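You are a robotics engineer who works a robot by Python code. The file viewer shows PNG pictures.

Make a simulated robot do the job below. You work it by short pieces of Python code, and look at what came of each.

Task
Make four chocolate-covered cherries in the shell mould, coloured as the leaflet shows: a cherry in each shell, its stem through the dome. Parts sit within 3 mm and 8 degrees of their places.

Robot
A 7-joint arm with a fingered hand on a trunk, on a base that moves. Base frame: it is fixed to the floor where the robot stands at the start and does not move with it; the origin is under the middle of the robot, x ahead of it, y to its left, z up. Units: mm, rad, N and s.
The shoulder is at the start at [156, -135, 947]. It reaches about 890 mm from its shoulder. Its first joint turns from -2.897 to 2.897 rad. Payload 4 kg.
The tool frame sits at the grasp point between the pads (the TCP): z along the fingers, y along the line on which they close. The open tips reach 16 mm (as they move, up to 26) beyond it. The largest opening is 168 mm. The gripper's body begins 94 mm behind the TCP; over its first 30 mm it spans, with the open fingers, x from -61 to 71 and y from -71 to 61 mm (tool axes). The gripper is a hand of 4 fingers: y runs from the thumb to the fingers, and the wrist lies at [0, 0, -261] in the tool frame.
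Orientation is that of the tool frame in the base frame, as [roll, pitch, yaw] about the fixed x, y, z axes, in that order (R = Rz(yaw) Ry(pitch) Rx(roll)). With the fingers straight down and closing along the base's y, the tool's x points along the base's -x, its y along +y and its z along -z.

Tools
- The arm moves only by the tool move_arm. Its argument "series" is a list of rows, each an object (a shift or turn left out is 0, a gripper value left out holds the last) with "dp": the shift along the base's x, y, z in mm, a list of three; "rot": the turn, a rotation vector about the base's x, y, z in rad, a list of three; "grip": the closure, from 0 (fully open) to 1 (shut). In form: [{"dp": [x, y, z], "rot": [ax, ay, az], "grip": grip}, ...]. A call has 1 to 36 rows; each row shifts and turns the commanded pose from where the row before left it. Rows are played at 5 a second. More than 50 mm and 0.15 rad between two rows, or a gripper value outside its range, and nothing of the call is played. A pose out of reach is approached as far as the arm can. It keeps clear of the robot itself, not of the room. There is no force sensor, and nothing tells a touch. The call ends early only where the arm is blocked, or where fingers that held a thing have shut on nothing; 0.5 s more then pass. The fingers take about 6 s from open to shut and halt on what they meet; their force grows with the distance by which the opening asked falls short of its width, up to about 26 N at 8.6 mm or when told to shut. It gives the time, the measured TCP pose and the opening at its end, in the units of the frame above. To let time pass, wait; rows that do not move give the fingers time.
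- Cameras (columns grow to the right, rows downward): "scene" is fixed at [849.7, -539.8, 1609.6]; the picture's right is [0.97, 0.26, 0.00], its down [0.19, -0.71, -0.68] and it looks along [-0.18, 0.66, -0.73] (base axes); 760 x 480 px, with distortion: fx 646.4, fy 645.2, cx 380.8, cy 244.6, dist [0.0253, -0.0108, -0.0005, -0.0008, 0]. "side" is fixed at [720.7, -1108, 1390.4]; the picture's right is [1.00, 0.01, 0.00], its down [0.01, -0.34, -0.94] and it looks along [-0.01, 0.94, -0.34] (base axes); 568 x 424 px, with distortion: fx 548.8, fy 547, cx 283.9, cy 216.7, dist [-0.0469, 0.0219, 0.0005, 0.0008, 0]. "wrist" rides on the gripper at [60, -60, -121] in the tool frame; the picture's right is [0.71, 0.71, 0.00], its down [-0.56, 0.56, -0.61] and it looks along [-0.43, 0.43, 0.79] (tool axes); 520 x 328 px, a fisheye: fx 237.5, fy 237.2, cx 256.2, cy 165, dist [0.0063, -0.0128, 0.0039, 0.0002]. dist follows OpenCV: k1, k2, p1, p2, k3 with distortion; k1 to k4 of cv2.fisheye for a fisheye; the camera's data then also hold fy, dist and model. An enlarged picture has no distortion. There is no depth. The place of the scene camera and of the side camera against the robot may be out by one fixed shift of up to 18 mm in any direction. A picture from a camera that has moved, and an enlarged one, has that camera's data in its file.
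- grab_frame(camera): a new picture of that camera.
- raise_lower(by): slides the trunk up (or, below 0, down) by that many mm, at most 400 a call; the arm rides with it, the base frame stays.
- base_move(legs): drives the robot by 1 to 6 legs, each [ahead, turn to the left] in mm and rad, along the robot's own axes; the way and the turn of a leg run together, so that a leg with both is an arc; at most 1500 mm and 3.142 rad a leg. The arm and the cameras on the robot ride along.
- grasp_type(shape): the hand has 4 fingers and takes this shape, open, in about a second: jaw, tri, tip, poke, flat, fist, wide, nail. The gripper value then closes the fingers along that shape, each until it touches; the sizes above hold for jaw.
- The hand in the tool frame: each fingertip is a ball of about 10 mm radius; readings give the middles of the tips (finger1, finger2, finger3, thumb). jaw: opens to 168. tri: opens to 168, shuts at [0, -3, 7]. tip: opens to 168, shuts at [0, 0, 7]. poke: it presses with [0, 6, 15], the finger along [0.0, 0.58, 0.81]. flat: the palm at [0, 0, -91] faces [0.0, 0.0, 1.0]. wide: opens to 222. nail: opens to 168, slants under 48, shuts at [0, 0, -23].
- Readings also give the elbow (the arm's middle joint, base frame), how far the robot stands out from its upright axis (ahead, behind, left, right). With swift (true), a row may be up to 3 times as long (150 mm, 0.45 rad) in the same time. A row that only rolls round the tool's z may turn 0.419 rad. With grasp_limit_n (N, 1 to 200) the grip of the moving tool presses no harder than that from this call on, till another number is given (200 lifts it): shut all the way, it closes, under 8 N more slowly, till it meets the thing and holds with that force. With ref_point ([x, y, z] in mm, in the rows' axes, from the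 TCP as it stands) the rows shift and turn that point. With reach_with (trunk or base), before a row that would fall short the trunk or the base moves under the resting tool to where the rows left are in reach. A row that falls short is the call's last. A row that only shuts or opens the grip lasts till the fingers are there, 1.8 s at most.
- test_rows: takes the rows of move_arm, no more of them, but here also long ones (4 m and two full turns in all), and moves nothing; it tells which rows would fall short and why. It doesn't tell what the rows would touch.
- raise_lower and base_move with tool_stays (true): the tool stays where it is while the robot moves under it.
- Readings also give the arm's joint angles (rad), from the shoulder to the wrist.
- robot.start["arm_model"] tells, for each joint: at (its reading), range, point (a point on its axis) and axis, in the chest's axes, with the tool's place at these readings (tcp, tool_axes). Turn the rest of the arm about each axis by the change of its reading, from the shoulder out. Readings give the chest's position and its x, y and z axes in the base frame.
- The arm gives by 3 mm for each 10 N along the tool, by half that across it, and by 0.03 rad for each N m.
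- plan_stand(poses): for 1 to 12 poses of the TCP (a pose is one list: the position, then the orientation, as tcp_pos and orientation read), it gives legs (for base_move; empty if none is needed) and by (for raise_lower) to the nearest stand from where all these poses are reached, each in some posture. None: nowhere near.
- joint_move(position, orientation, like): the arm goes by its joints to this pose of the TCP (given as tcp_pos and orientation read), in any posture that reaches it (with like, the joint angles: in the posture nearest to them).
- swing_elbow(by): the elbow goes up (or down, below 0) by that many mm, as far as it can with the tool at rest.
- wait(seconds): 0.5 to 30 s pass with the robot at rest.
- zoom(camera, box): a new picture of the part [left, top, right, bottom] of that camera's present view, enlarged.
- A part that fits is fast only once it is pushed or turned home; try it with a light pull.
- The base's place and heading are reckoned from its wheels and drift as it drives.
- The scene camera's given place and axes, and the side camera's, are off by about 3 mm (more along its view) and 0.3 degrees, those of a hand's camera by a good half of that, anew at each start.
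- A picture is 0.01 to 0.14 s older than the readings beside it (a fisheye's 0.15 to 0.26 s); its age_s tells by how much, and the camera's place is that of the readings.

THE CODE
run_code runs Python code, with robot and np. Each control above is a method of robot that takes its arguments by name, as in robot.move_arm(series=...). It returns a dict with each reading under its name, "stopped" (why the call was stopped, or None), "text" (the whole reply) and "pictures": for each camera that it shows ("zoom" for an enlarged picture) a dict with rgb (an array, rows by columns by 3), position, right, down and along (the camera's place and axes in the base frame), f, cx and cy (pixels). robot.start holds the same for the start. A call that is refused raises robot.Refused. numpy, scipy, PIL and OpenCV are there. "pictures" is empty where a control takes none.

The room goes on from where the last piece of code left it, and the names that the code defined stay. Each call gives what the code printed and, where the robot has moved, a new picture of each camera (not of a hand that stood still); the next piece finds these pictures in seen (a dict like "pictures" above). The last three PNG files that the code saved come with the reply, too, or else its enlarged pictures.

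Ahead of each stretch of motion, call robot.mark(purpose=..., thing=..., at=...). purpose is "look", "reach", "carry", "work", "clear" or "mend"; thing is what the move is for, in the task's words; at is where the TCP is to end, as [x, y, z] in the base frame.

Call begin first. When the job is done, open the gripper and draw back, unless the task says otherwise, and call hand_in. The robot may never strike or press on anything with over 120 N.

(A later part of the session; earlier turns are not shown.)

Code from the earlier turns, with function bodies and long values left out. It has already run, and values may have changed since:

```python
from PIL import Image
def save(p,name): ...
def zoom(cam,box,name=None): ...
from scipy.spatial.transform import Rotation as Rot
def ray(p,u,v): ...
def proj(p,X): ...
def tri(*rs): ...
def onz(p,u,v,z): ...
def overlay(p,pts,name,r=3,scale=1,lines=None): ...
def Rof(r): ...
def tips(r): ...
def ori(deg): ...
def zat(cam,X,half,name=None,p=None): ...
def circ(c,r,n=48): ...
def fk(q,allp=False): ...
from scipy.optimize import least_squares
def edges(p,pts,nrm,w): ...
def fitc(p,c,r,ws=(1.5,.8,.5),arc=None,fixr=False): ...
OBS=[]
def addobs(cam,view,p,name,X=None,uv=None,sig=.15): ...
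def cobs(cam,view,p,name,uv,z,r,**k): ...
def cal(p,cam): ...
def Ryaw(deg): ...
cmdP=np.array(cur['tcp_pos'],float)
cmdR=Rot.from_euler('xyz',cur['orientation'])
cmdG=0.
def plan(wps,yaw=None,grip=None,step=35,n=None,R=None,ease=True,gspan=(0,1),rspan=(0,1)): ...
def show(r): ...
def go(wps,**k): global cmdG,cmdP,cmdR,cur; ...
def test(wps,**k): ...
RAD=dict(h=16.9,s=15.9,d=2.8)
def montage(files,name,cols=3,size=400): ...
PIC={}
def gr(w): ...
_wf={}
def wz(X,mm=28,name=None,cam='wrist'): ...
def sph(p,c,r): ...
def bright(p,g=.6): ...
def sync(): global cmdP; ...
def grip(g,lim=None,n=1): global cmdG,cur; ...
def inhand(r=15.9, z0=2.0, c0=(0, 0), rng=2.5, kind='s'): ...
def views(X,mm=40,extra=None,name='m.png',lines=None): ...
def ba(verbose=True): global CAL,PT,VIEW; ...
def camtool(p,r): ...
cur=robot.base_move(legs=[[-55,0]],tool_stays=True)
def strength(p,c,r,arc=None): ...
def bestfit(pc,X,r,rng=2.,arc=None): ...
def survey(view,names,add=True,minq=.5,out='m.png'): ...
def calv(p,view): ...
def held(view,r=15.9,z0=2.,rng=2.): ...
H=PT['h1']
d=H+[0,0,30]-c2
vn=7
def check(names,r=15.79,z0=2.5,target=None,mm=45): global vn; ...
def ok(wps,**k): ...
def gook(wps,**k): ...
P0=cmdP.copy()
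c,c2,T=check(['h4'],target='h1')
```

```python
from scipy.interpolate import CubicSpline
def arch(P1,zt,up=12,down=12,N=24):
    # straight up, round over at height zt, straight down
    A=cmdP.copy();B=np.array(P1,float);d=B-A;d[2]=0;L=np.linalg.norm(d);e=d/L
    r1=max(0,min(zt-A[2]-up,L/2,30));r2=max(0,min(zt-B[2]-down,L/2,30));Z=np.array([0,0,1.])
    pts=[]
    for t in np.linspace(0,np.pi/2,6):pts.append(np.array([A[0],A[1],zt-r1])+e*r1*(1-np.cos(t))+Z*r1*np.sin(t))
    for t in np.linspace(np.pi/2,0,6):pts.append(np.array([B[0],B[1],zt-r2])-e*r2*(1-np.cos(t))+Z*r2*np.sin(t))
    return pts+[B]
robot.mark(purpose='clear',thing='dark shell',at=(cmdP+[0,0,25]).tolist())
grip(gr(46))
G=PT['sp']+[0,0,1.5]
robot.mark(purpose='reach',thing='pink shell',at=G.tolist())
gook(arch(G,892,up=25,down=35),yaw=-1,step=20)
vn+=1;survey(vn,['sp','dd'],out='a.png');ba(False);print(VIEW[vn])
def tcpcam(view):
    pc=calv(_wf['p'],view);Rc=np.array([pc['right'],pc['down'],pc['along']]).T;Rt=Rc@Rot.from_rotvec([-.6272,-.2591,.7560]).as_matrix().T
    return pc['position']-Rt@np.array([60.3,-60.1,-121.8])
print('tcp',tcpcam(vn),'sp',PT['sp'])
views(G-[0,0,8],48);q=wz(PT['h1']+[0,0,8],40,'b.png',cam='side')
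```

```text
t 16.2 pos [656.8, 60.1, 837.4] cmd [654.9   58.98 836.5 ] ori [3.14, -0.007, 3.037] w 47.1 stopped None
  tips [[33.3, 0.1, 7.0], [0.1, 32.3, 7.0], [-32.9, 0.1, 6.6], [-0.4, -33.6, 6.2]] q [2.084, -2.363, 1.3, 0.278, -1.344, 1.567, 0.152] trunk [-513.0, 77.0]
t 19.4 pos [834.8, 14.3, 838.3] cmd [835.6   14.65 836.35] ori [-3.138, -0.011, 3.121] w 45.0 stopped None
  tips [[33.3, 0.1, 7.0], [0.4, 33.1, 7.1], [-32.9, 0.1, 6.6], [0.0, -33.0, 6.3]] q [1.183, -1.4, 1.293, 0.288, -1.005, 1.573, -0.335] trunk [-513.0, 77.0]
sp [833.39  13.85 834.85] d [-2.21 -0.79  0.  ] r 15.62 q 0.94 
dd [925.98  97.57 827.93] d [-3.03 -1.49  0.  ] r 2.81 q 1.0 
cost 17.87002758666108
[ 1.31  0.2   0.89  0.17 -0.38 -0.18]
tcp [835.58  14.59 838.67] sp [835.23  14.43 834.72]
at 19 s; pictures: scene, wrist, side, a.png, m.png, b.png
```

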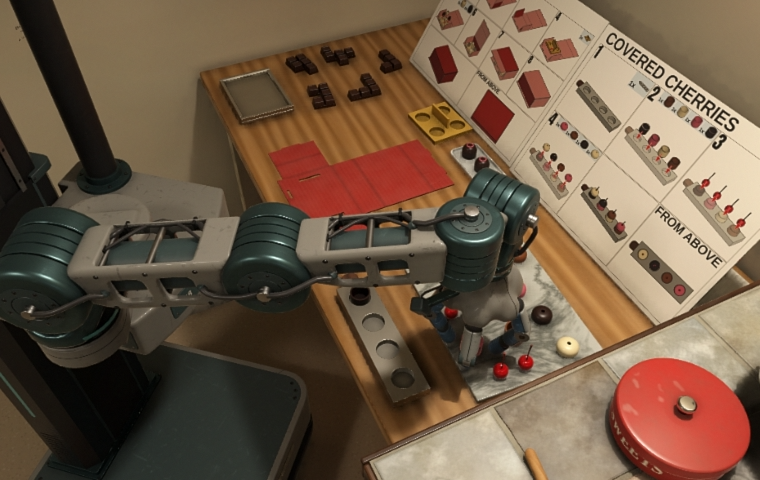

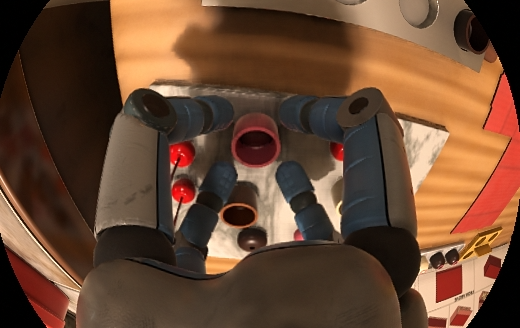

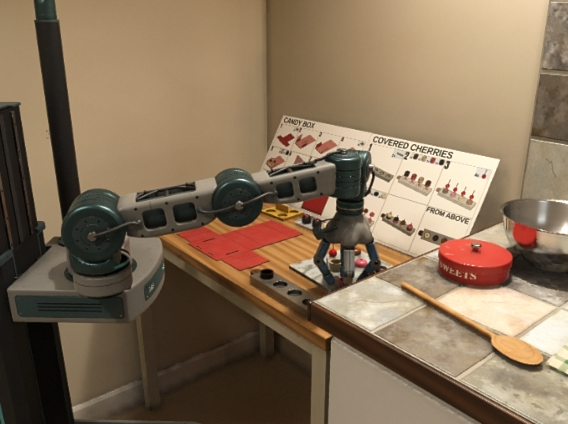

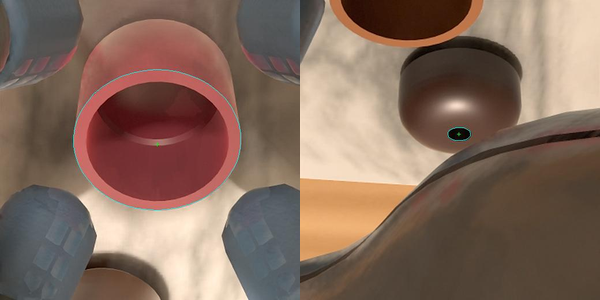

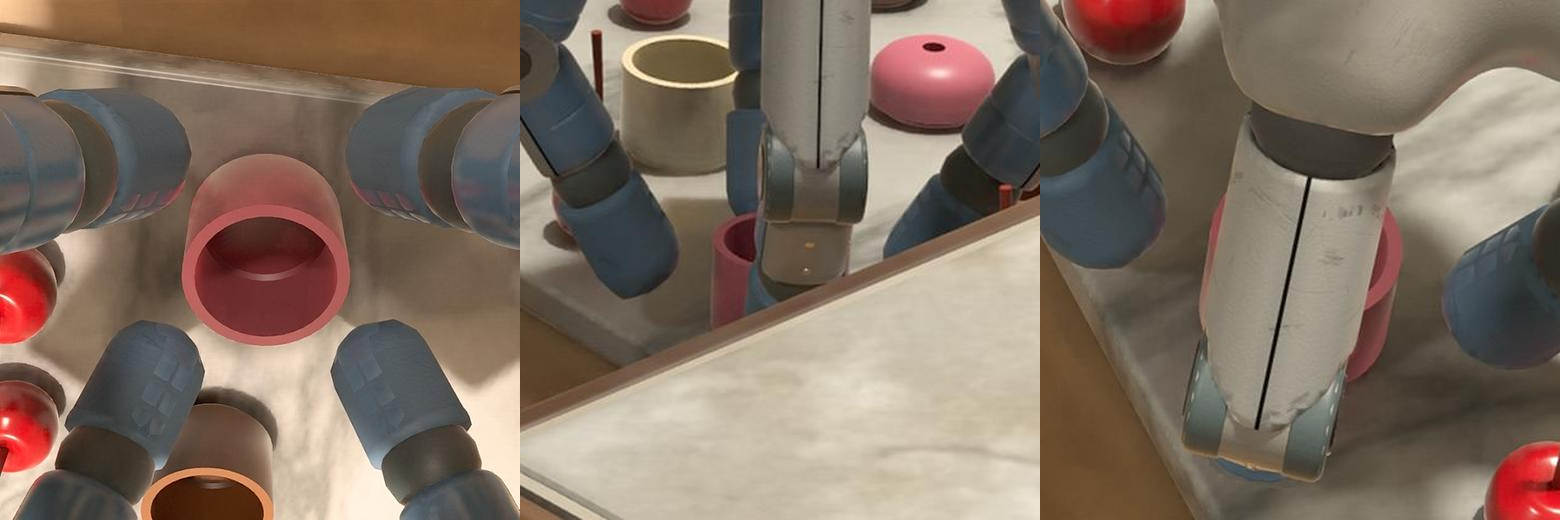

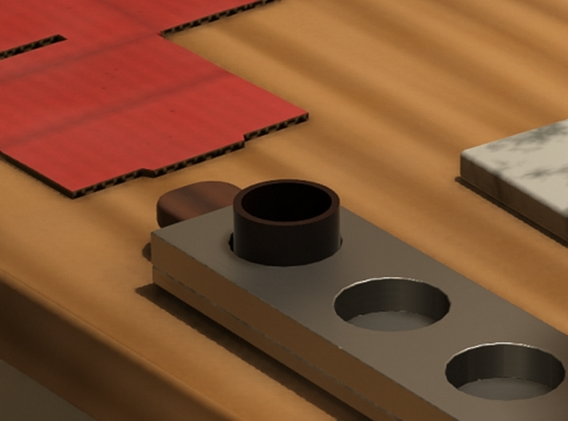

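```python
RAD['q']=15.79
def fixedc(name,X,r,cams=('scene','side'),add=True,rng=1.,out=None):
    rs=[];ims=[]
    for cam in cams:
        p=wz(X,28,cam=cam);pc=cal(p,cam);c,rr,ql=bestfit(pc,X,r,rng)
        print(' ',cam,name,c,round(rr,2),round(ql,2));uv=proj(pc,c)[0];rs.append(ray(pc,*uv))
        if add and ql>.7:addobs(cam,0,p,name,uv=uv)
        overlay(bright(pc,.7),[c],'_t.jpg',lines=[circ(c,rr)]);ims.append(Image.open('_t.jpg').copy())
    if out:montage(ims,out,size=600)
    if len(rs)>1:
        X,e=tri(*rs);print(' ->',name,X,round(e[0],2));return X
    return c
fixedc('q1',PT['h1']+[0,0,13.7],15.79,cams=('side',))
grip(1,6)
H=PT['h2']
robot.mark(purpose='carry',thing='pink shell',at=(H+[0,0,17]).tolist())
gook(arch(H+[0,0,32],872,up=22,down=5),yaw=-6,step=18)
PT['q1']=PT['h1']+[0,0,13.7]
c,c2,T=check(['h4'],target='h2',z0=3)
```

```text
side q1 [655.1   56.72 833.06] 15.75 0.98
t 20.8 pos [835.9, 13.2, 837.4] cmd [835.6   14.65 836.35] ori [-3.138, -0.011, 3.12] w 25.6 stopped None
  tips [[21.7, -0.8, 6.9], [0.5, 24.3, 6.3], [-22.8, -0.6, 6.2], [-1.3, -21.2, 6.9]] q [1.185, -1.4, 1.297, 0.286, -1.005, 1.571, -0.335] trunk [-513.0, 77.0]
t 23.5 pos [687.5, 18.2, 853.7] cmd [687.33  17.89 851.41] ori [3.14, -0.006, 3.035] w 25.6 stopped None
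  tips [[21.7, -0.8, 6.9], [0.5, 24.3, 6.3], [-22.8, -0.6, 6.2], [-1.3, -21.2, 6.9]] q [1.984, -2.189, 1.234, 0.346, -1.26, 1.567, -0.003] trunk [-513.0, 77.0]
h4 [752.26 -63.05 819.38] d [-0.37 -0.06  0.  ] r 17.04 q 0.65 
code21:28: RuntimeWarning: invalid value encountered in sqrt
  C=np.linalg.inv(s.jac.T@s.jac);sg=np.sqrt(np.diag(C))
cost 17.90858424245806
view [ 0.19  0.07  0.15  0.01 -0.08  0.02]
held at z [687.68  18.57 850.7 ] r 15.91 q 0.65 by radius [687.17  18.14 851.68] | tcp by cam [687.    16.35 854.48] read [687.5, 18.2, 853.7]
target-held [  0.14  -0.24 -32.3 ]
at 23 s; pictures: scene, wrist, side, a.png, m.png
```

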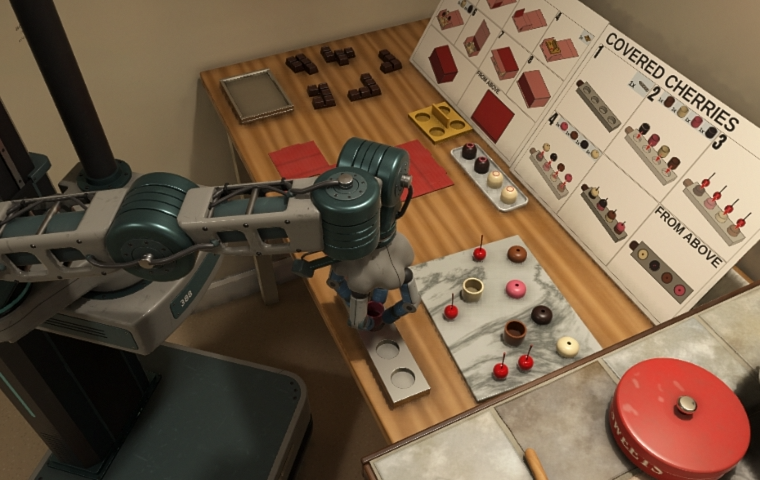

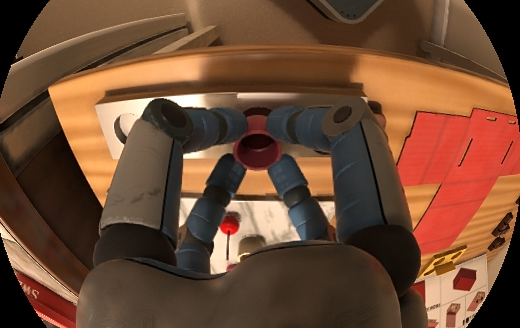

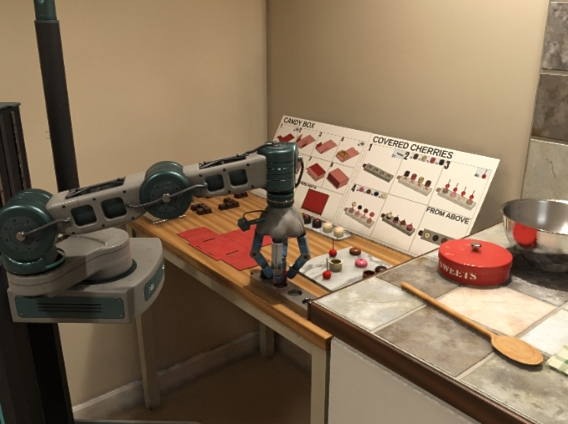

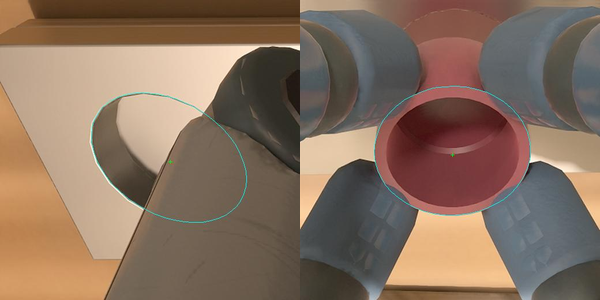

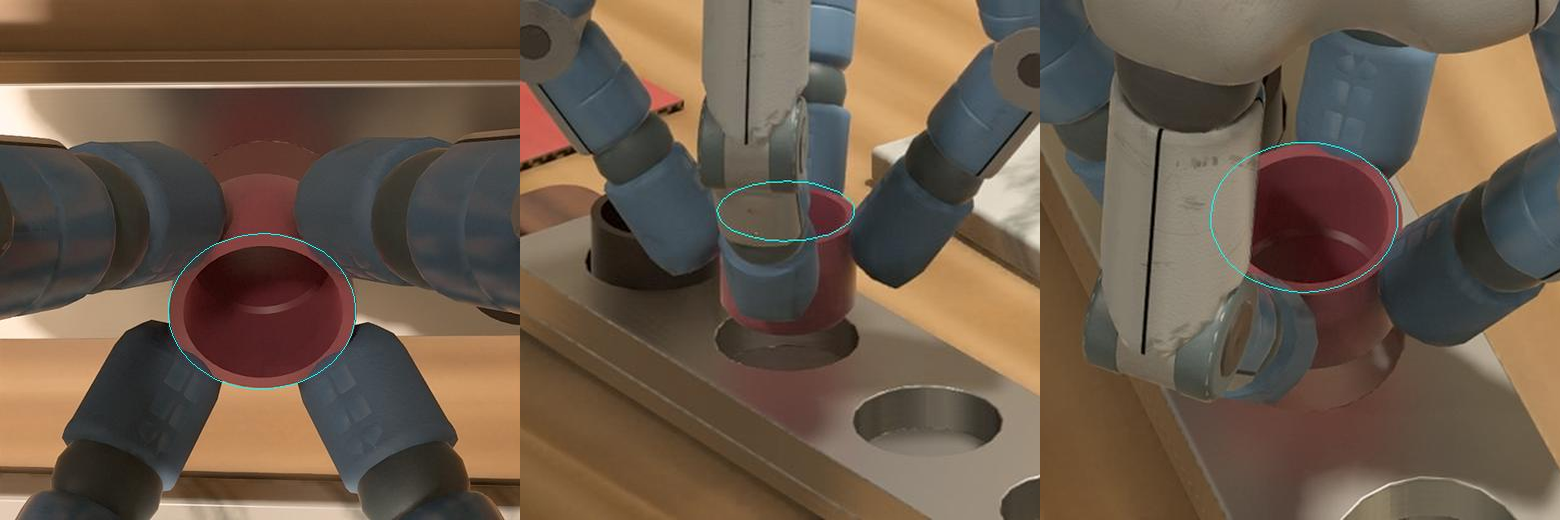

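```python
def mvfit(ps,X,r,ws=(1.2,.8,.5),mask=None):
    X=np.array(X,float);t=np.linspace(0,2*np.pi,120,endpoint=False);e=np.stack([np.cos(t),np.sin(t),0*t],1)
    for w in ws:
        dat=[]
        for p in ps:
            sc=p['f']/np.linalg.norm(X-p['position'])
            q=proj(p,X+r*e);q2=proj(p,X+r*np.stack([np.cos(t+.01),np.sin(t+.01),0*t],1))
            tg=q2-q;tg/=np.linalg.norm(tg,axis=1)[:,None];n=np.stack([tg[:,1],-tg[:,0]],1)
            E,g,okk=edges(p,q,n,max(w*sc,1.5));okk&=g>0.04
            dat.append((p,E,n,okk,sc))
        s=least_squares(lambda x:np.concatenate([((proj(p,x+r*e)-E)*n).sum(1)[k]/sc for p,E,n,k,sc in dat]),X,loss='cauchy',f_scale=.12)
        X=s.x
    return X,int((np.abs(s.fun)<.15).sum())
def held3(X,r=15.79,view=None,mm=30,zs=(-2,-1,0,1)):
    view=view or vn
    ps=[calv(wz(X,mm),view)]+[cal(wz(X,mm,cam=c),c) for c in ('side','scene')]
    d=X-ps[0]['position'];d/=d[2]
    res=[mvfit(ps,X+d*z,r) for z in zs]
    Y,k=max(res,key=lambda a:a[1]);print('held3',Y,k,[ (round(a[0][2],1),a[1]) for a in res])
    ims=[]
    for p in ps:
        overlay(bright(p,.7),None,'_t.jpg',scale=2,lines=[circ(Y,r)]);im=Image.open('_t.jpg').copy();w,h=im.size;ims.append(im.crop(((w-h)//2,0,(w+h)//2,h)))
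    montage(ims,'m.png',size=520);return Y
Y=held3(c2);print(PT['h2']-Y)
```

```text
held3 [687.66  18.77 850.37] 176 [(np.float64(850.4), 171), (np.float64(850.4), 176), (np.float64(850.4), 174), (np.float64(851.8), 119)]
[ -0.36  -0.88 -30.99]
at 23 s; pictures: m.png
```

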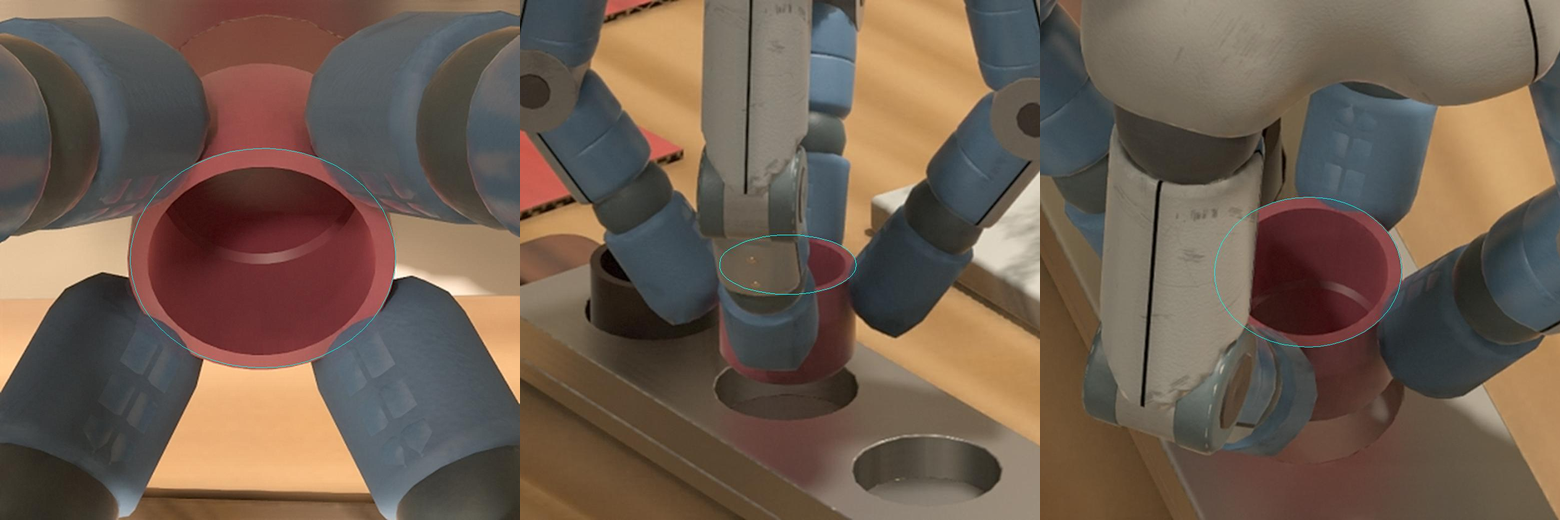

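```python
d=PT['h2']-Y;P0=cmdP.copy()
gook([P0+[d[0],d[1],-3],P0+[d[0],d[1],-15.3]],step=4)
robot.mark(purpose='clear',thing='pink shell',at=(cmdP+[0,0,25]).tolist())
grip(gr(46))
G=PT['sw']+[0,0,1.3]
robot.mark(purpose='reach',thing='white shell',at=G.tolist())
gook(arch(G,892,up=25,down=35),yaw=17,step=20,rspan=(.15,.75))
vn+=1;survey(vn,['sw'],out=None)
for k in '12':fixedc('q'+k,PT['h'+k]+[0,0,13.2],15.79)
ba(False);print(VIEW[vn]);print('tcp',tcpcam(vn),'sw',PT['sw'])
for k in '12':print(PT['q'+k]-PT['h'+k])
views(G-[0,0,8],48);q=wz(PT['h2']+[0,0,8],70,'b.png',cam='side')
```

```text
t 24.7 pos [687.5, 16.9, 837.8] cmd [686.97  17.01 836.11] ori [3.14, -0.008, 3.033] w 26.3 stopped None
  tips [[21.7, -0.8, 6.9], [0.5, 24.3, 6.3], [-22.8, -0.6, 6.2], [0.2, -21.0, 5.9]] q [2.002, -2.203, 1.293, 0.286, -1.272, 1.567, 0.005] trunk [-513.0, 77.0]
t 25.8 pos [687.5, 16.7, 837.8] cmd [686.97  17.01 836.11] ori [3.14, -0.008, 3.033] w 46.1 stopped None
  tips [[32.3, 0.3, 7.4], [0.0, 34.0, 7.6], [-32.1, 0.3, 6.4], [-0.5, -32.1, 6.8]] q [2.002, -2.203, 1.293, 0.286, -1.272, 1.567, 0.003] trunk [-513.0, 77.0]
t 28.9 pos [820.4, 113.2, 836.0] cmd [819.93 114.22 836.03] ori [3.137, -0.009, -2.848] w 46.1 stopped None
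  tips [[32.3, 0.3, 7.4], [0.0, 34.0, 7.6], [-32.1, 0.3, 6.4], [-0.5, -32.1, 6.8]] q [1.021, -1.422, 1.295, 0.286, -1.0, 1.567, -0.469] trunk [-513.0, 77.0]
sw [820.7  112.68 834.73] d [ 0.78 -1.54  0.  ] r 15.79 q 0.95 
  scene q1 [655.21  58.   832.52] 15.77 0.96
  side q1 [655.    57.78 832.52] 15.76 0.98
 -> q1 [655.09  58.19 832.35] 0.07
  scene q2 [687.79  17.62 832.58] 15.79 0.98
  side q2 [687.6   17.37 832.58] 15.81 1.0
 -> q2 [687.68  17.8  832.39] 0.05
cost 19.03551103547478
[-0.62  0.94  0.34  0.22  0.1   0.13]
tcp [821.26 113.92 836.88] sw [820.49 114.21 834.62]
[ 0.46 -0.36 13.03]
[ 0.38 -0.09 13.02]
at 29 s; pictures: scene, wrist, side, m.png, b.png
```

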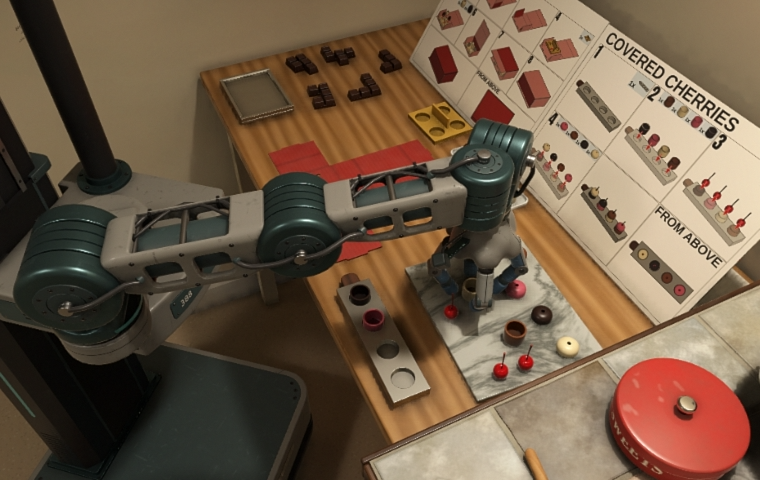

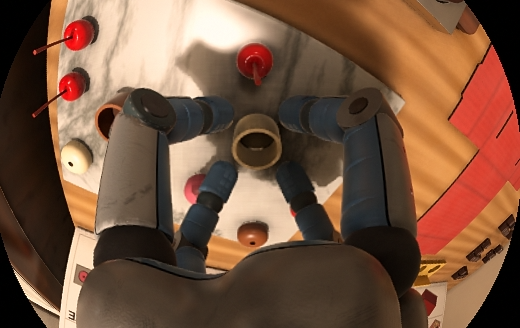

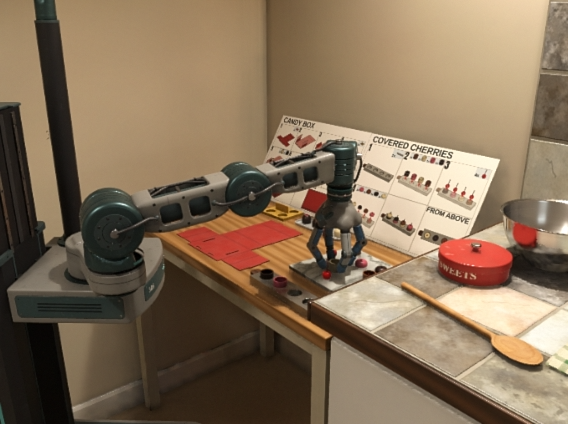

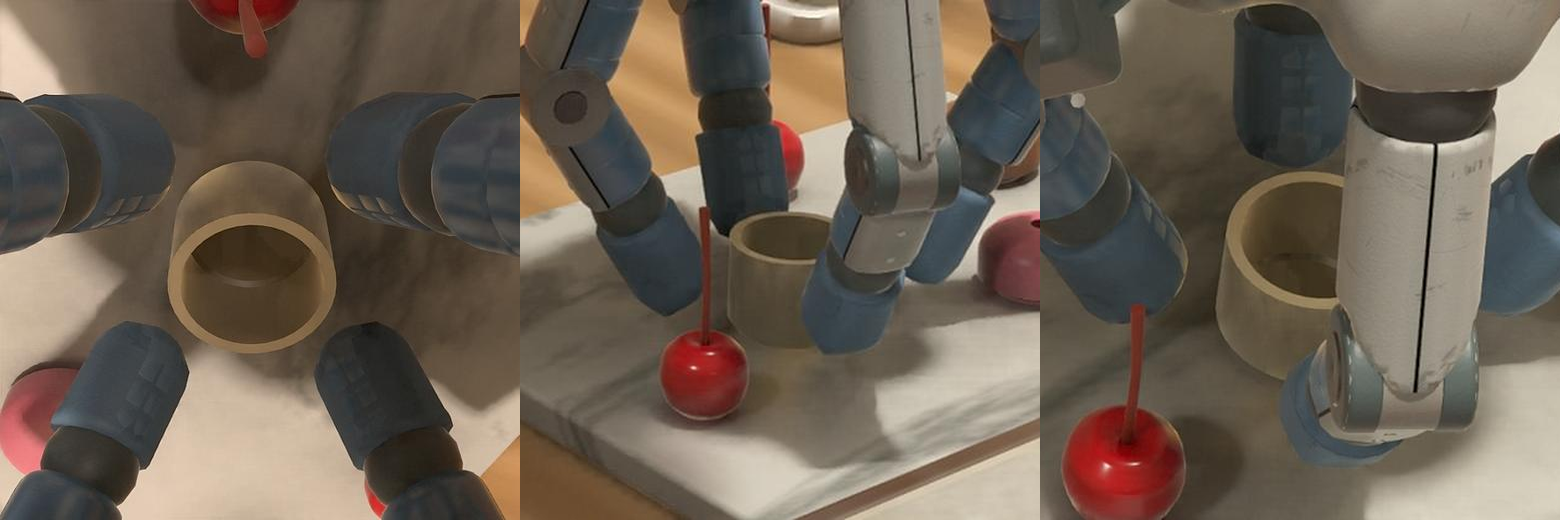

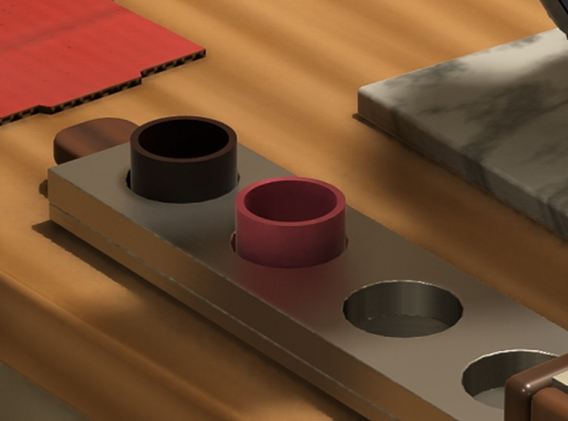

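```python
grip(1,6)
H=PT['h3']
robot.mark(purpose='carry',thing='white shell',at=(H+[0,0,17]).tolist())
gook(arch(H+[0,0,31],904,up=45,down=12),yaw=-6,step=18,rspan=(.25,.85))
def check3(names,target,r=15.79,z0=3.):
    global vn
    vn+=1;ims=survey(vn,names,out='a.png');ba(False);print('view',VIEW[vn],'tcp',tcpcam(vn))
    X=tcpcam(vn)-[0,0,z0];c,rr,ql=bestfit(calv(wz(X,30),vn),X,r)
    Y=held3(c,r,zs=(-2,-1,0,1,2));print('target-held',PT[target]-Y);return Y
Y=check3(['q1'],'h3')
```

```text
t 30.2 pos [820.2, 113.3, 835.9] cmd [819.93 114.22 836.03] ori [3.137, -0.009, -2.848] w 26.4 stopped None
  tips [[22.0, 0.3, 7.4], [-0.1, 23.1, 5.8], [-22.9, -0.2, 5.8], [0.6, -22.3, 6.8]] q [1.021, -1.422, 1.295, 0.288, -1.0, 1.566, -0.469] trunk [-513.0, 77.0]
t 33.7 pos [720.2, -21.6, 851.3] cmd [720.4  -22.52 850.25] ori [-3.137, -0.007, 3.043] w 26.8 stopped None
  tips [[22.0, 0.3, 7.4], [-0.1, 23.1, 5.8], [-22.9, -0.2, 5.8], [0.1, -22.1, 6.2]] q [1.841, -1.984, 1.241, 0.339, -1.243, 1.573, -0.091] trunk [-513.0, 77.0]
q1 [655.52  58.81 832.25] d [-0.05  0.55  0.  ] r 15.82 q 0.76 
cost 19.09658611048293
view [ 0.03 -0.22 -0.21 -0.1  -0.01 -0.01] tcp [721.08 -22.36 852.7 ]
held3 [721.11 -21.11 850.01] 153 [(np.float64(847.9), 100), (np.float64(850.0), 145), (np.float64(850.0), 153), (np.float64(850.0), 136), (np.float64(851.6), 142)]
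target-held [ -0.71  -1.38 -30.69]
at 34 s; pictures: scene, wrist, side, a.png, m.png
```

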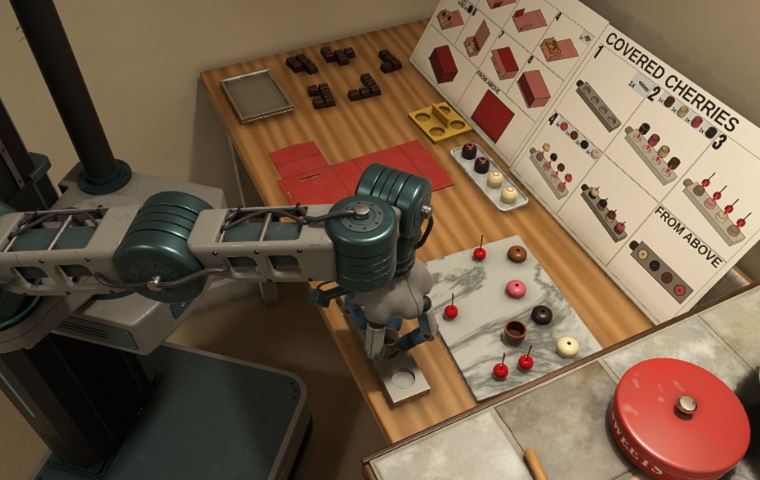

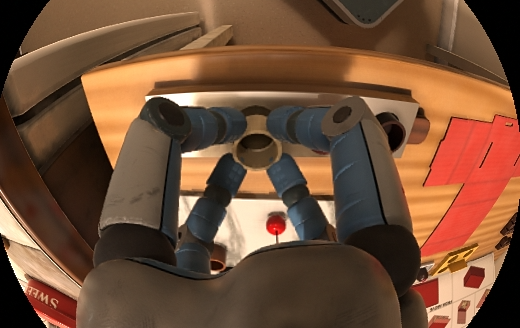

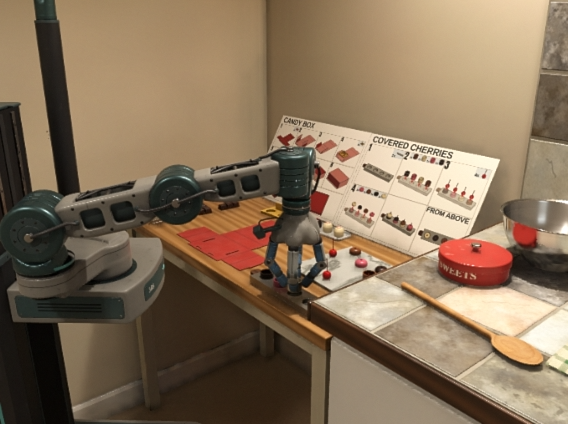

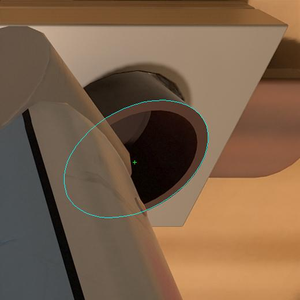

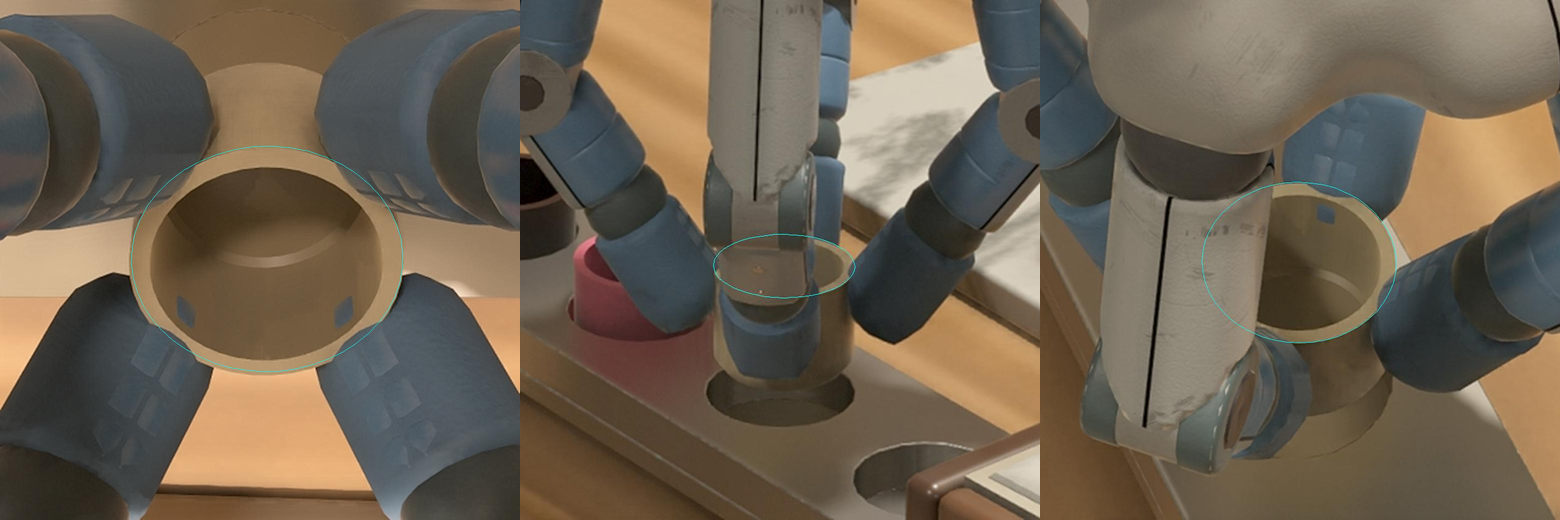

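```python
d=PT['h3']-Y;P0=cmdP.copy()
gook([P0+[d[0],d[1],-3],P0+[d[0],d[1],-14]],step=4)
robot.mark(purpose='clear',thing='white shell',at=(cmdP+[0,0,25]).tolist())
grip(gr(45))
G=PT['sm']+[0,0,2]
robot.mark(purpose='reach',thing='milk shell',at=G.tolist())
gook(arch(G,900,up=25,down=50),yaw=-28,step=20,rspan=(.15,.7))
vn+=1;survey(vn,['sm'],out=None)
for k in '3':fixedc('q'+k,PT['h'+k]+[0,0,13.0],15.79)
ba(False);print(VIEW[vn]);print('tcp',tcpcam(vn),'sm',PT['sm'])
for k in '123':print(PT['q'+k]-PT['h'+k])
views(G-[0,0,8],60);q=wz(PT['h2']+[0,0,8],80,'b.png',cam='side')
```

```text
t 34.7 pos [719.6, -24.2, 838.3] cmd [719.69 -23.9  836.25] ori [-3.137, -0.007, 3.043] w 26.8 stopped None
  tips [[22.0, 0.3, 7.4], [-0.1, 23.1, 5.8], [-22.9, -0.2, 5.8], [0.1, -22.1, 6.2]] q [1.861, -1.998, 1.293, 0.286, -1.255, 1.573, -0.086] trunk [-513.0, 77.0]
t 35.7 pos [719.6, -24.2, 838.3] cmd [719.69 -23.9  836.25] ori [-3.137, -0.007, 3.043] w 44.8 stopped None
  tips [[32.1, 0.0, 6.6], [-0.2, 31.5, 7.0], [-32.1, -0.3, 6.6], [0.4, -31.5, 7.3]] q [1.861, -1.998, 1.293, 0.286, -1.253, 1.573, -0.086] trunk [-513.0, 77.0]
t 39.1 pos [893.2, 51.7, 837.8] cmd [893.29  50.3  836.62] ori [-3.141, -0.008, 2.652] w 45.0 stopped None
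  tips [[32.1, 0.0, 6.6], [-0.2, 31.5, 7.0], [-32.1, -0.3, 6.6], [0.4, -31.5, 7.3]] q [0.888, -1.152, 1.29, 0.291, -0.656, 1.566, -0.169] trunk [-513.0, 77.0]
sm [890.78  49.33 834.62] d [-2.51 -0.97  0.  ] r 15.36 q 0.93 
  scene q3 [720.35 -23.06 832.32] 15.81 0.99
  side q3 [720.32 -23.03 832.32] 15.85 1.0
 -> q3 [720.36 -23.08 832.38] 0.01
cost 20.79800529232581
[ 1.32  0.49  0.84  0.13 -0.34  0.02]
tcp [894.72  51.47 838.9 ] sm [892.58  50.51 834.57]
[ 0.47 -0.36 13.02]
[ 0.39 -0.09 13.  ]
[-0.04 -0.58 13.05]
at 39 s; pictures: scene, wrist, side, m.png, b.png
```

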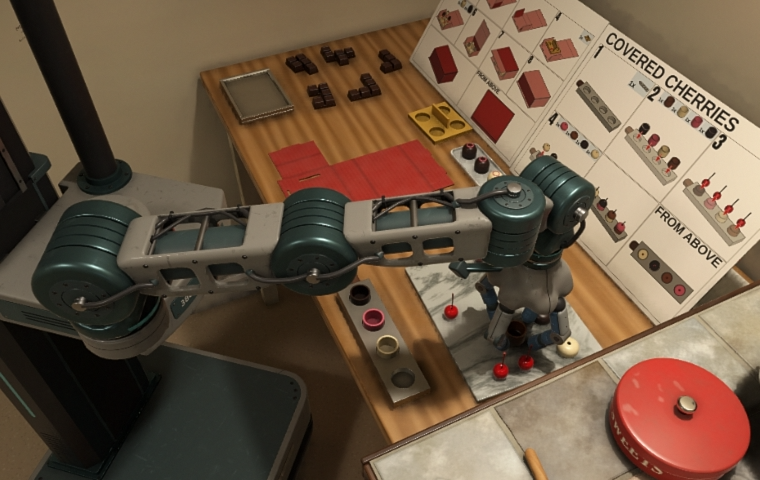

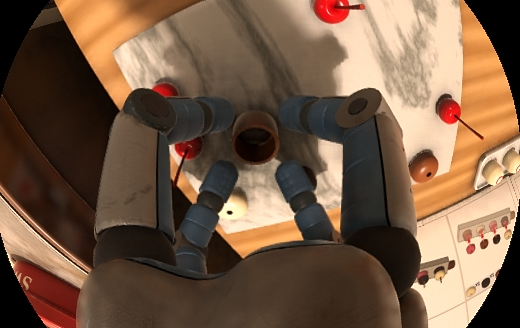

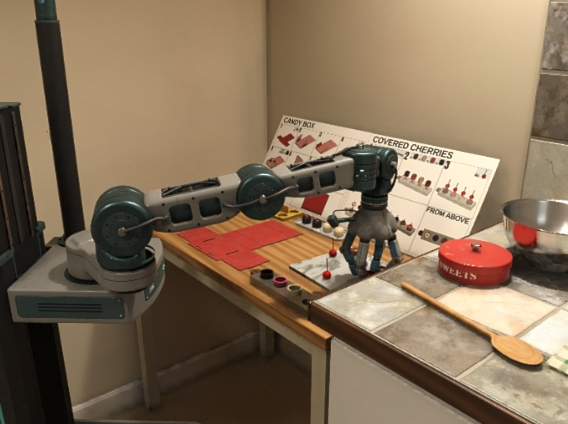

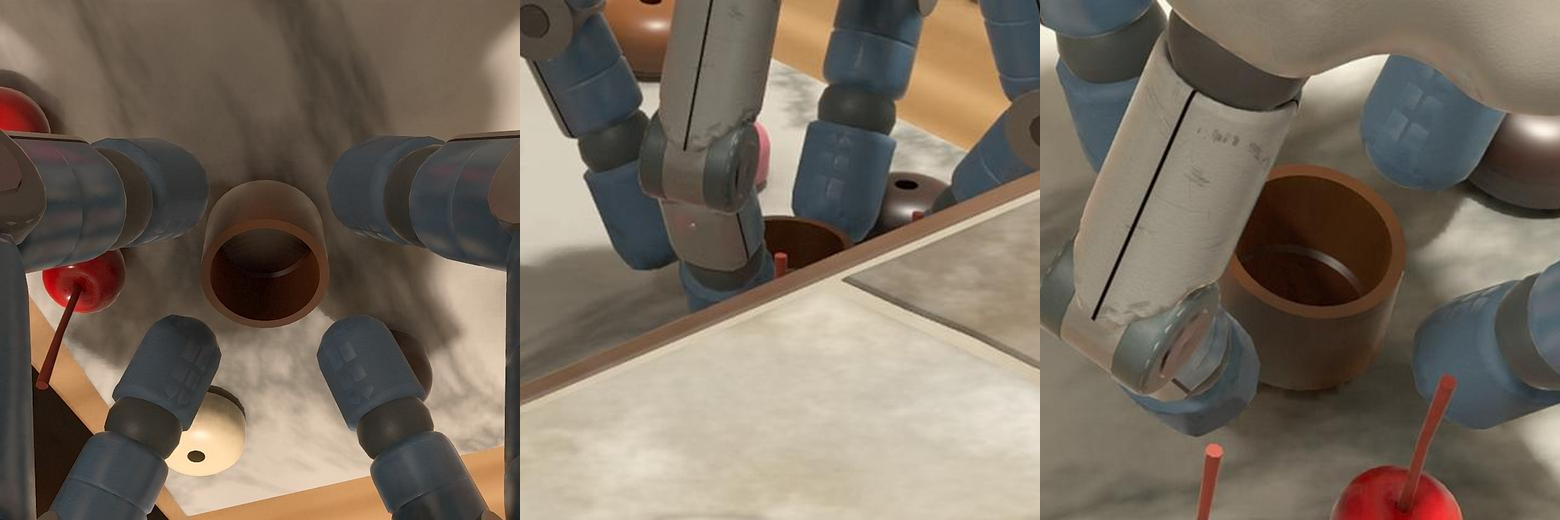

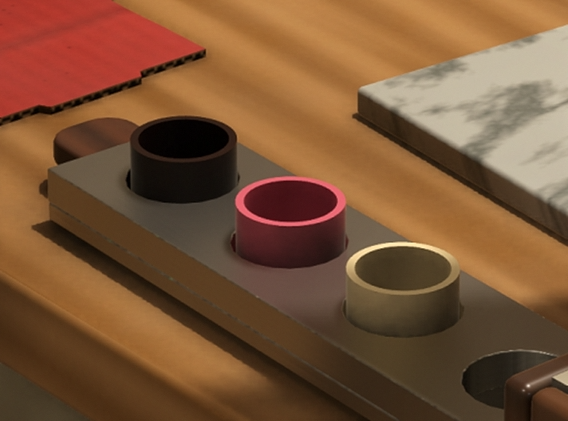

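```python
survey(vn,['dw','dm'],out=None);survey(vn,['sm'],add=False,out='a.png');ba(False);print(VIEW[vn],tcpcam(vn),PT['sm'])
c,rr,ql=bestfit(calv(PIC[vn,'sm'],vn),PT['sm'],15.79);print(c,rr,ql)
for v,n in [(4,'sd'),(10,'sp'),(12,'sw'),(vn,'sm')]:
    p=cal(PIC[v,n],'wrist');c,rr,ql=bestfit(p,PT[n],15.79);print(n,(p['position'][2]-c[2])*15.79/rr-121.8)
```

```text
dw [965.91  49.77 827.53] d [-3.84 -0.81  0.  ] r 2.81 q 1.0 
dm [878.78 213.91 827.59] d [1.18 0.33 0.  ] r 3.0 q 0.79 
sm [890.65  49.81 834.57] d [-1.93 -0.7   0.  ] r 15.37 q 0.93 
cost 50.56244527063716
[ 0.75  0.72  2.23 -8.74 -2.    6.72] [894.23  50.89 840.31] [893.02  50.29 834.65]
[892.91  50.07 834.65] 15.635554994679952 0.9166666666666666
sd 3.0620008303400965
sp 5.030541777322256
sw 1.90493986389491
sm 7.317187495293055
at 39 s; pictures: a.png
```

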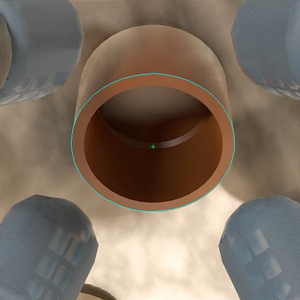

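```python
OBS[:]=[o for o in OBS if not(o['cam']=='wrist' and o['view']==vn and o['name']=='dm')]
ba(False);print(VIEW[vn],tcpcam(vn),PT['sm'],camtool(_wf['p'],cur))
def knuck(r,rad=65.):
    return np.array(r['tcp_pos'])+np.array([[rad,0,-40.5],[0,rad,-40.5],[-rad,0,-40.5],[0,-rad,-40.5]])@Rof(r).T
ims=[]
for cam in ('side','scene'):
    p=cal(wz(G-[0,0,0],50,cam=cam),cam);overlay(bright(p),tips(cur),'_t.jpg',scale=1.5,lines=[sph(p,c,9) for c in tips(cur)]+[circ(PT['sm'],15.8)]);ims.append(Image.open('_t.jpg').copy())
montage(ims,'m.png',size=850)
```

```text
cost 22.82735163316478
[ 0.46  0.25  2.66  0.14 -0.77  0.21] [893.9   50.99 840.76] [893.    50.39 834.26] (array([  60.01,  -61.1 , -121.99]), array([-626.79, -259.61,  753.96]))
at 39 s; pictures: m.png
```

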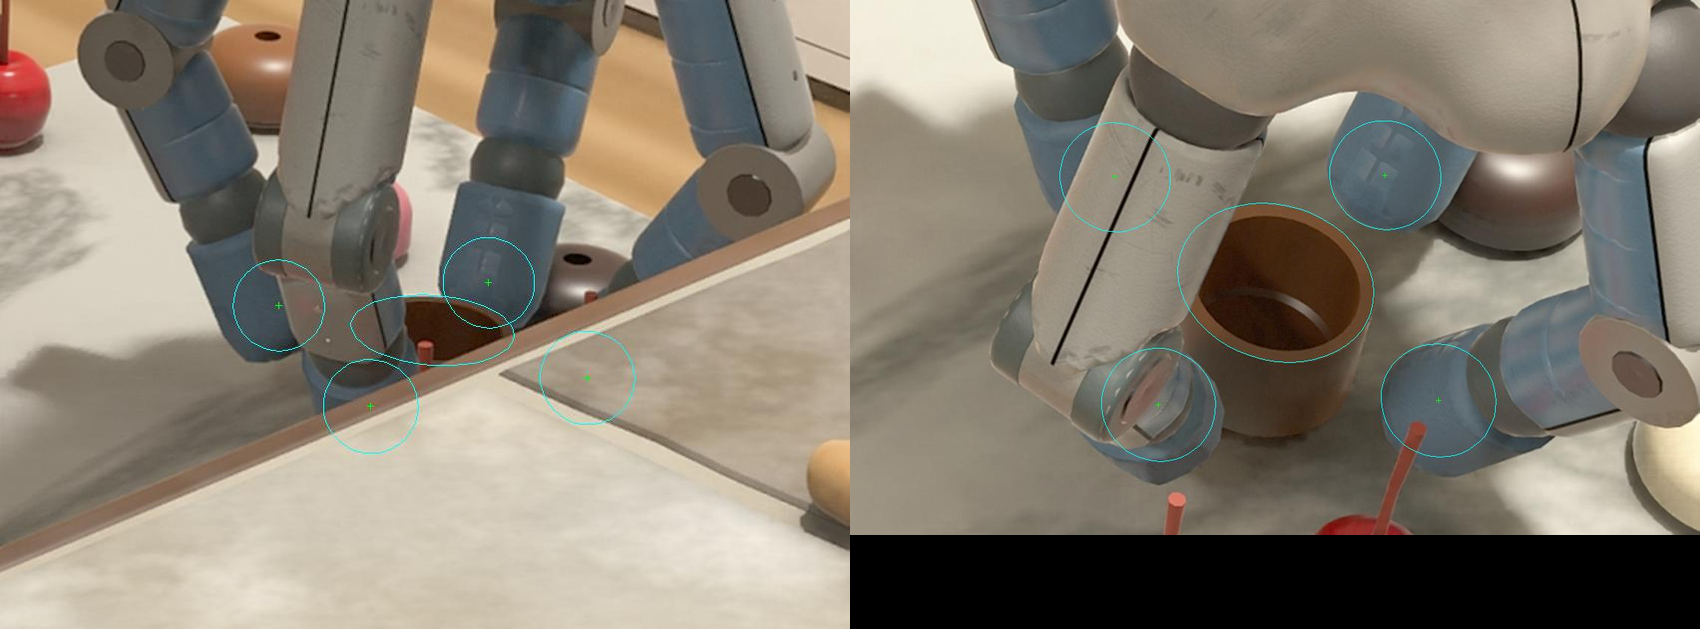

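```python
grip(1,6)
survey(99,['dw'],add=False,out='a.png');print(camtool(_wf['p'],cur),_wf['p']['position'],PIC[vn,'dw']['position'])
X=np.array(cur['tcp_pos'])-[0,0,3.3]
print(bestfit(cal(wz(X,30,'b.png'),'wrist'),X,15.79))
```

```text
t 40.3 pos [892.9, 51.6, 838.1] cmd [893.29  50.3  836.62] ori [-3.141, -0.008, 2.652] w 27.2 stopped None
  tips [[21.8, -0.3, 6.6], [0.2, 23.1, 5.5], [-23.0, -0.9, 7.1], [0.2, -23.4, 5.5]] q [0.888, -1.152, 1.29, 0.291, -0.656, 1.564, -0.169] trunk [-513.0, 77.0]
dw [971.    50.34 827.2 ] d [ 0.84 -0.07  0.  ] r 2.9 q 1.0 
(array([  60.01,  -61.1 , -121.99]), array([-627.46, -259.76,  754.46])) [812.1  25.5 960.6] [812.4  25.6 960.3]
(array([893.74,  51.14, 834.8 ]), np.float64(15.83262052682012), 0.5333333333333333)
at 40 s; pictures: scene, wrist, side, a.png, b.png
```

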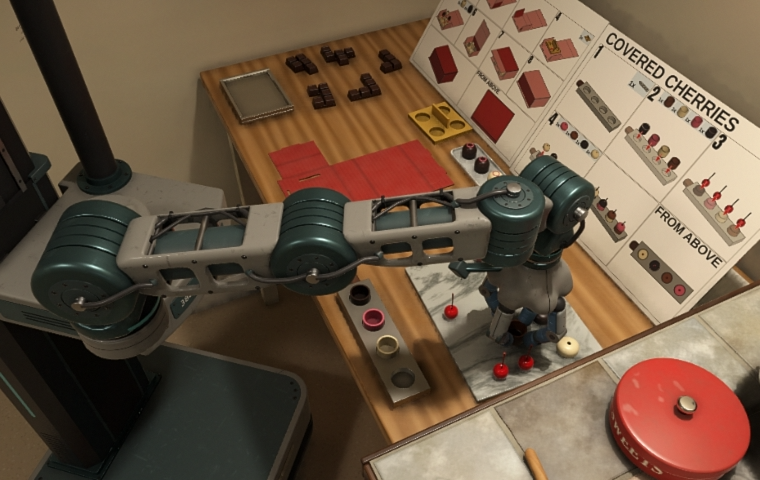

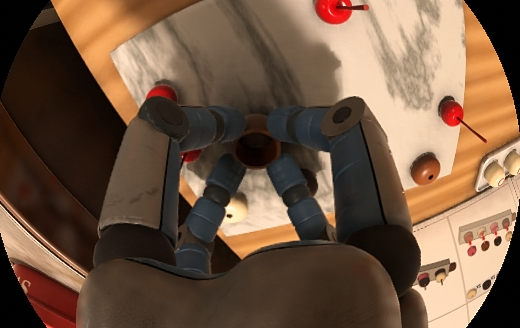

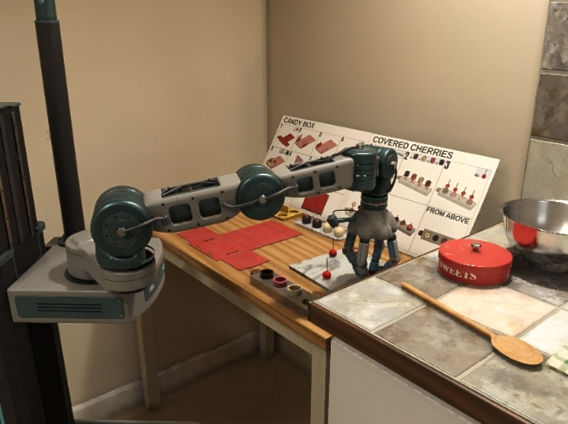

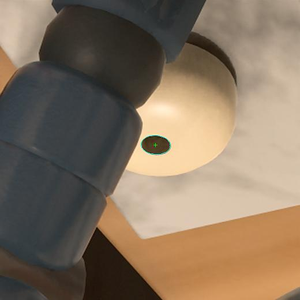

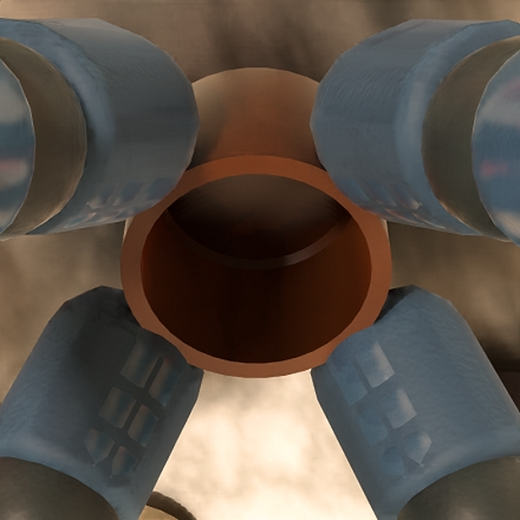

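```python
for o in OBS:
    if o['cam']=='wrist' and o['view'] in (4,10,vn): o['o']=o['o']+[0,0,{4:1.2,10:1.8,vn:3.5}[o['view']]]
def go(wps,settle=0,lim=None,**k):
    global cmdP,cmdR,cmdG,cur
    rows,P1,R1=plan(wps,**k)
    cur=robot.move_arm(series=rows+[{'dp':[0,0,0]}]*settle,**({} if lim is None else dict(grasp_limit_n=lim)));cmdP=P1;cmdR=R1
    if k.get('grip') is not None:cmdG=k['grip']
    show(cur)
    if cur['stopped'] or 'out of reach' in cur['text']: print(cur['text']);raise RuntimeError('stopped')
    return cur
def gook(wps,settle=0,lim=None,**k): ok(wps,**k);return go(wps,settle=settle,lim=lim,**k)
ba(False)
H=PT['h4']
robot.mark(purpose='carry',thing='milk shell',at=(H+[0,0,17]).tolist())
gook(arch(H+[0,0,31],892,up=42,down=10),yaw=-6,step=18,rspan=(.3,.85),settle=1)
Y=check3(['q1','q2'],'h4')
```

```text
cost 18.589116171552458
t 43.7 pos [754.3, -62.4, 852.1] cmd [752.95 -62.91 850.63] ori [-3.141, -0.011, 3.034] w 28.0 stopped None
  tips [[21.8, -0.3, 6.6], [0.2, 23.1, 5.5], [-22.9, -0.2, 5.8], [0.2, -21.7, 6.8]] q [1.703, -1.773, 1.234, 0.349, -1.213, 1.567, -0.187] trunk [-513.0, 77.0]
q1 [655.01  58.8  832.62] d [-0.52  0.52  0.  ] r 15.88 q 1.0 
q2 [687.72  18.15 832.66] d [-0.38  0.26  0.  ] r 15.89 q 0.75 
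cost 18.766964970017405
view [ 0.29  0.05 -0.3  -0.13 -0.13 -0.06] tcp [754.09 -63.22 852.99]
held3 [754.13 -62.67 850.35] 144 [(np.float64(847.7), 90), (np.float64(850.3), 142), (np.float64(850.3), 142), (np.float64(850.3), 144), (np.float64(850.4), 135)]
target-held [ -1.2   -0.26 -30.64]
at 44 s; pictures: scene, wrist, side, a.png, m.png
```

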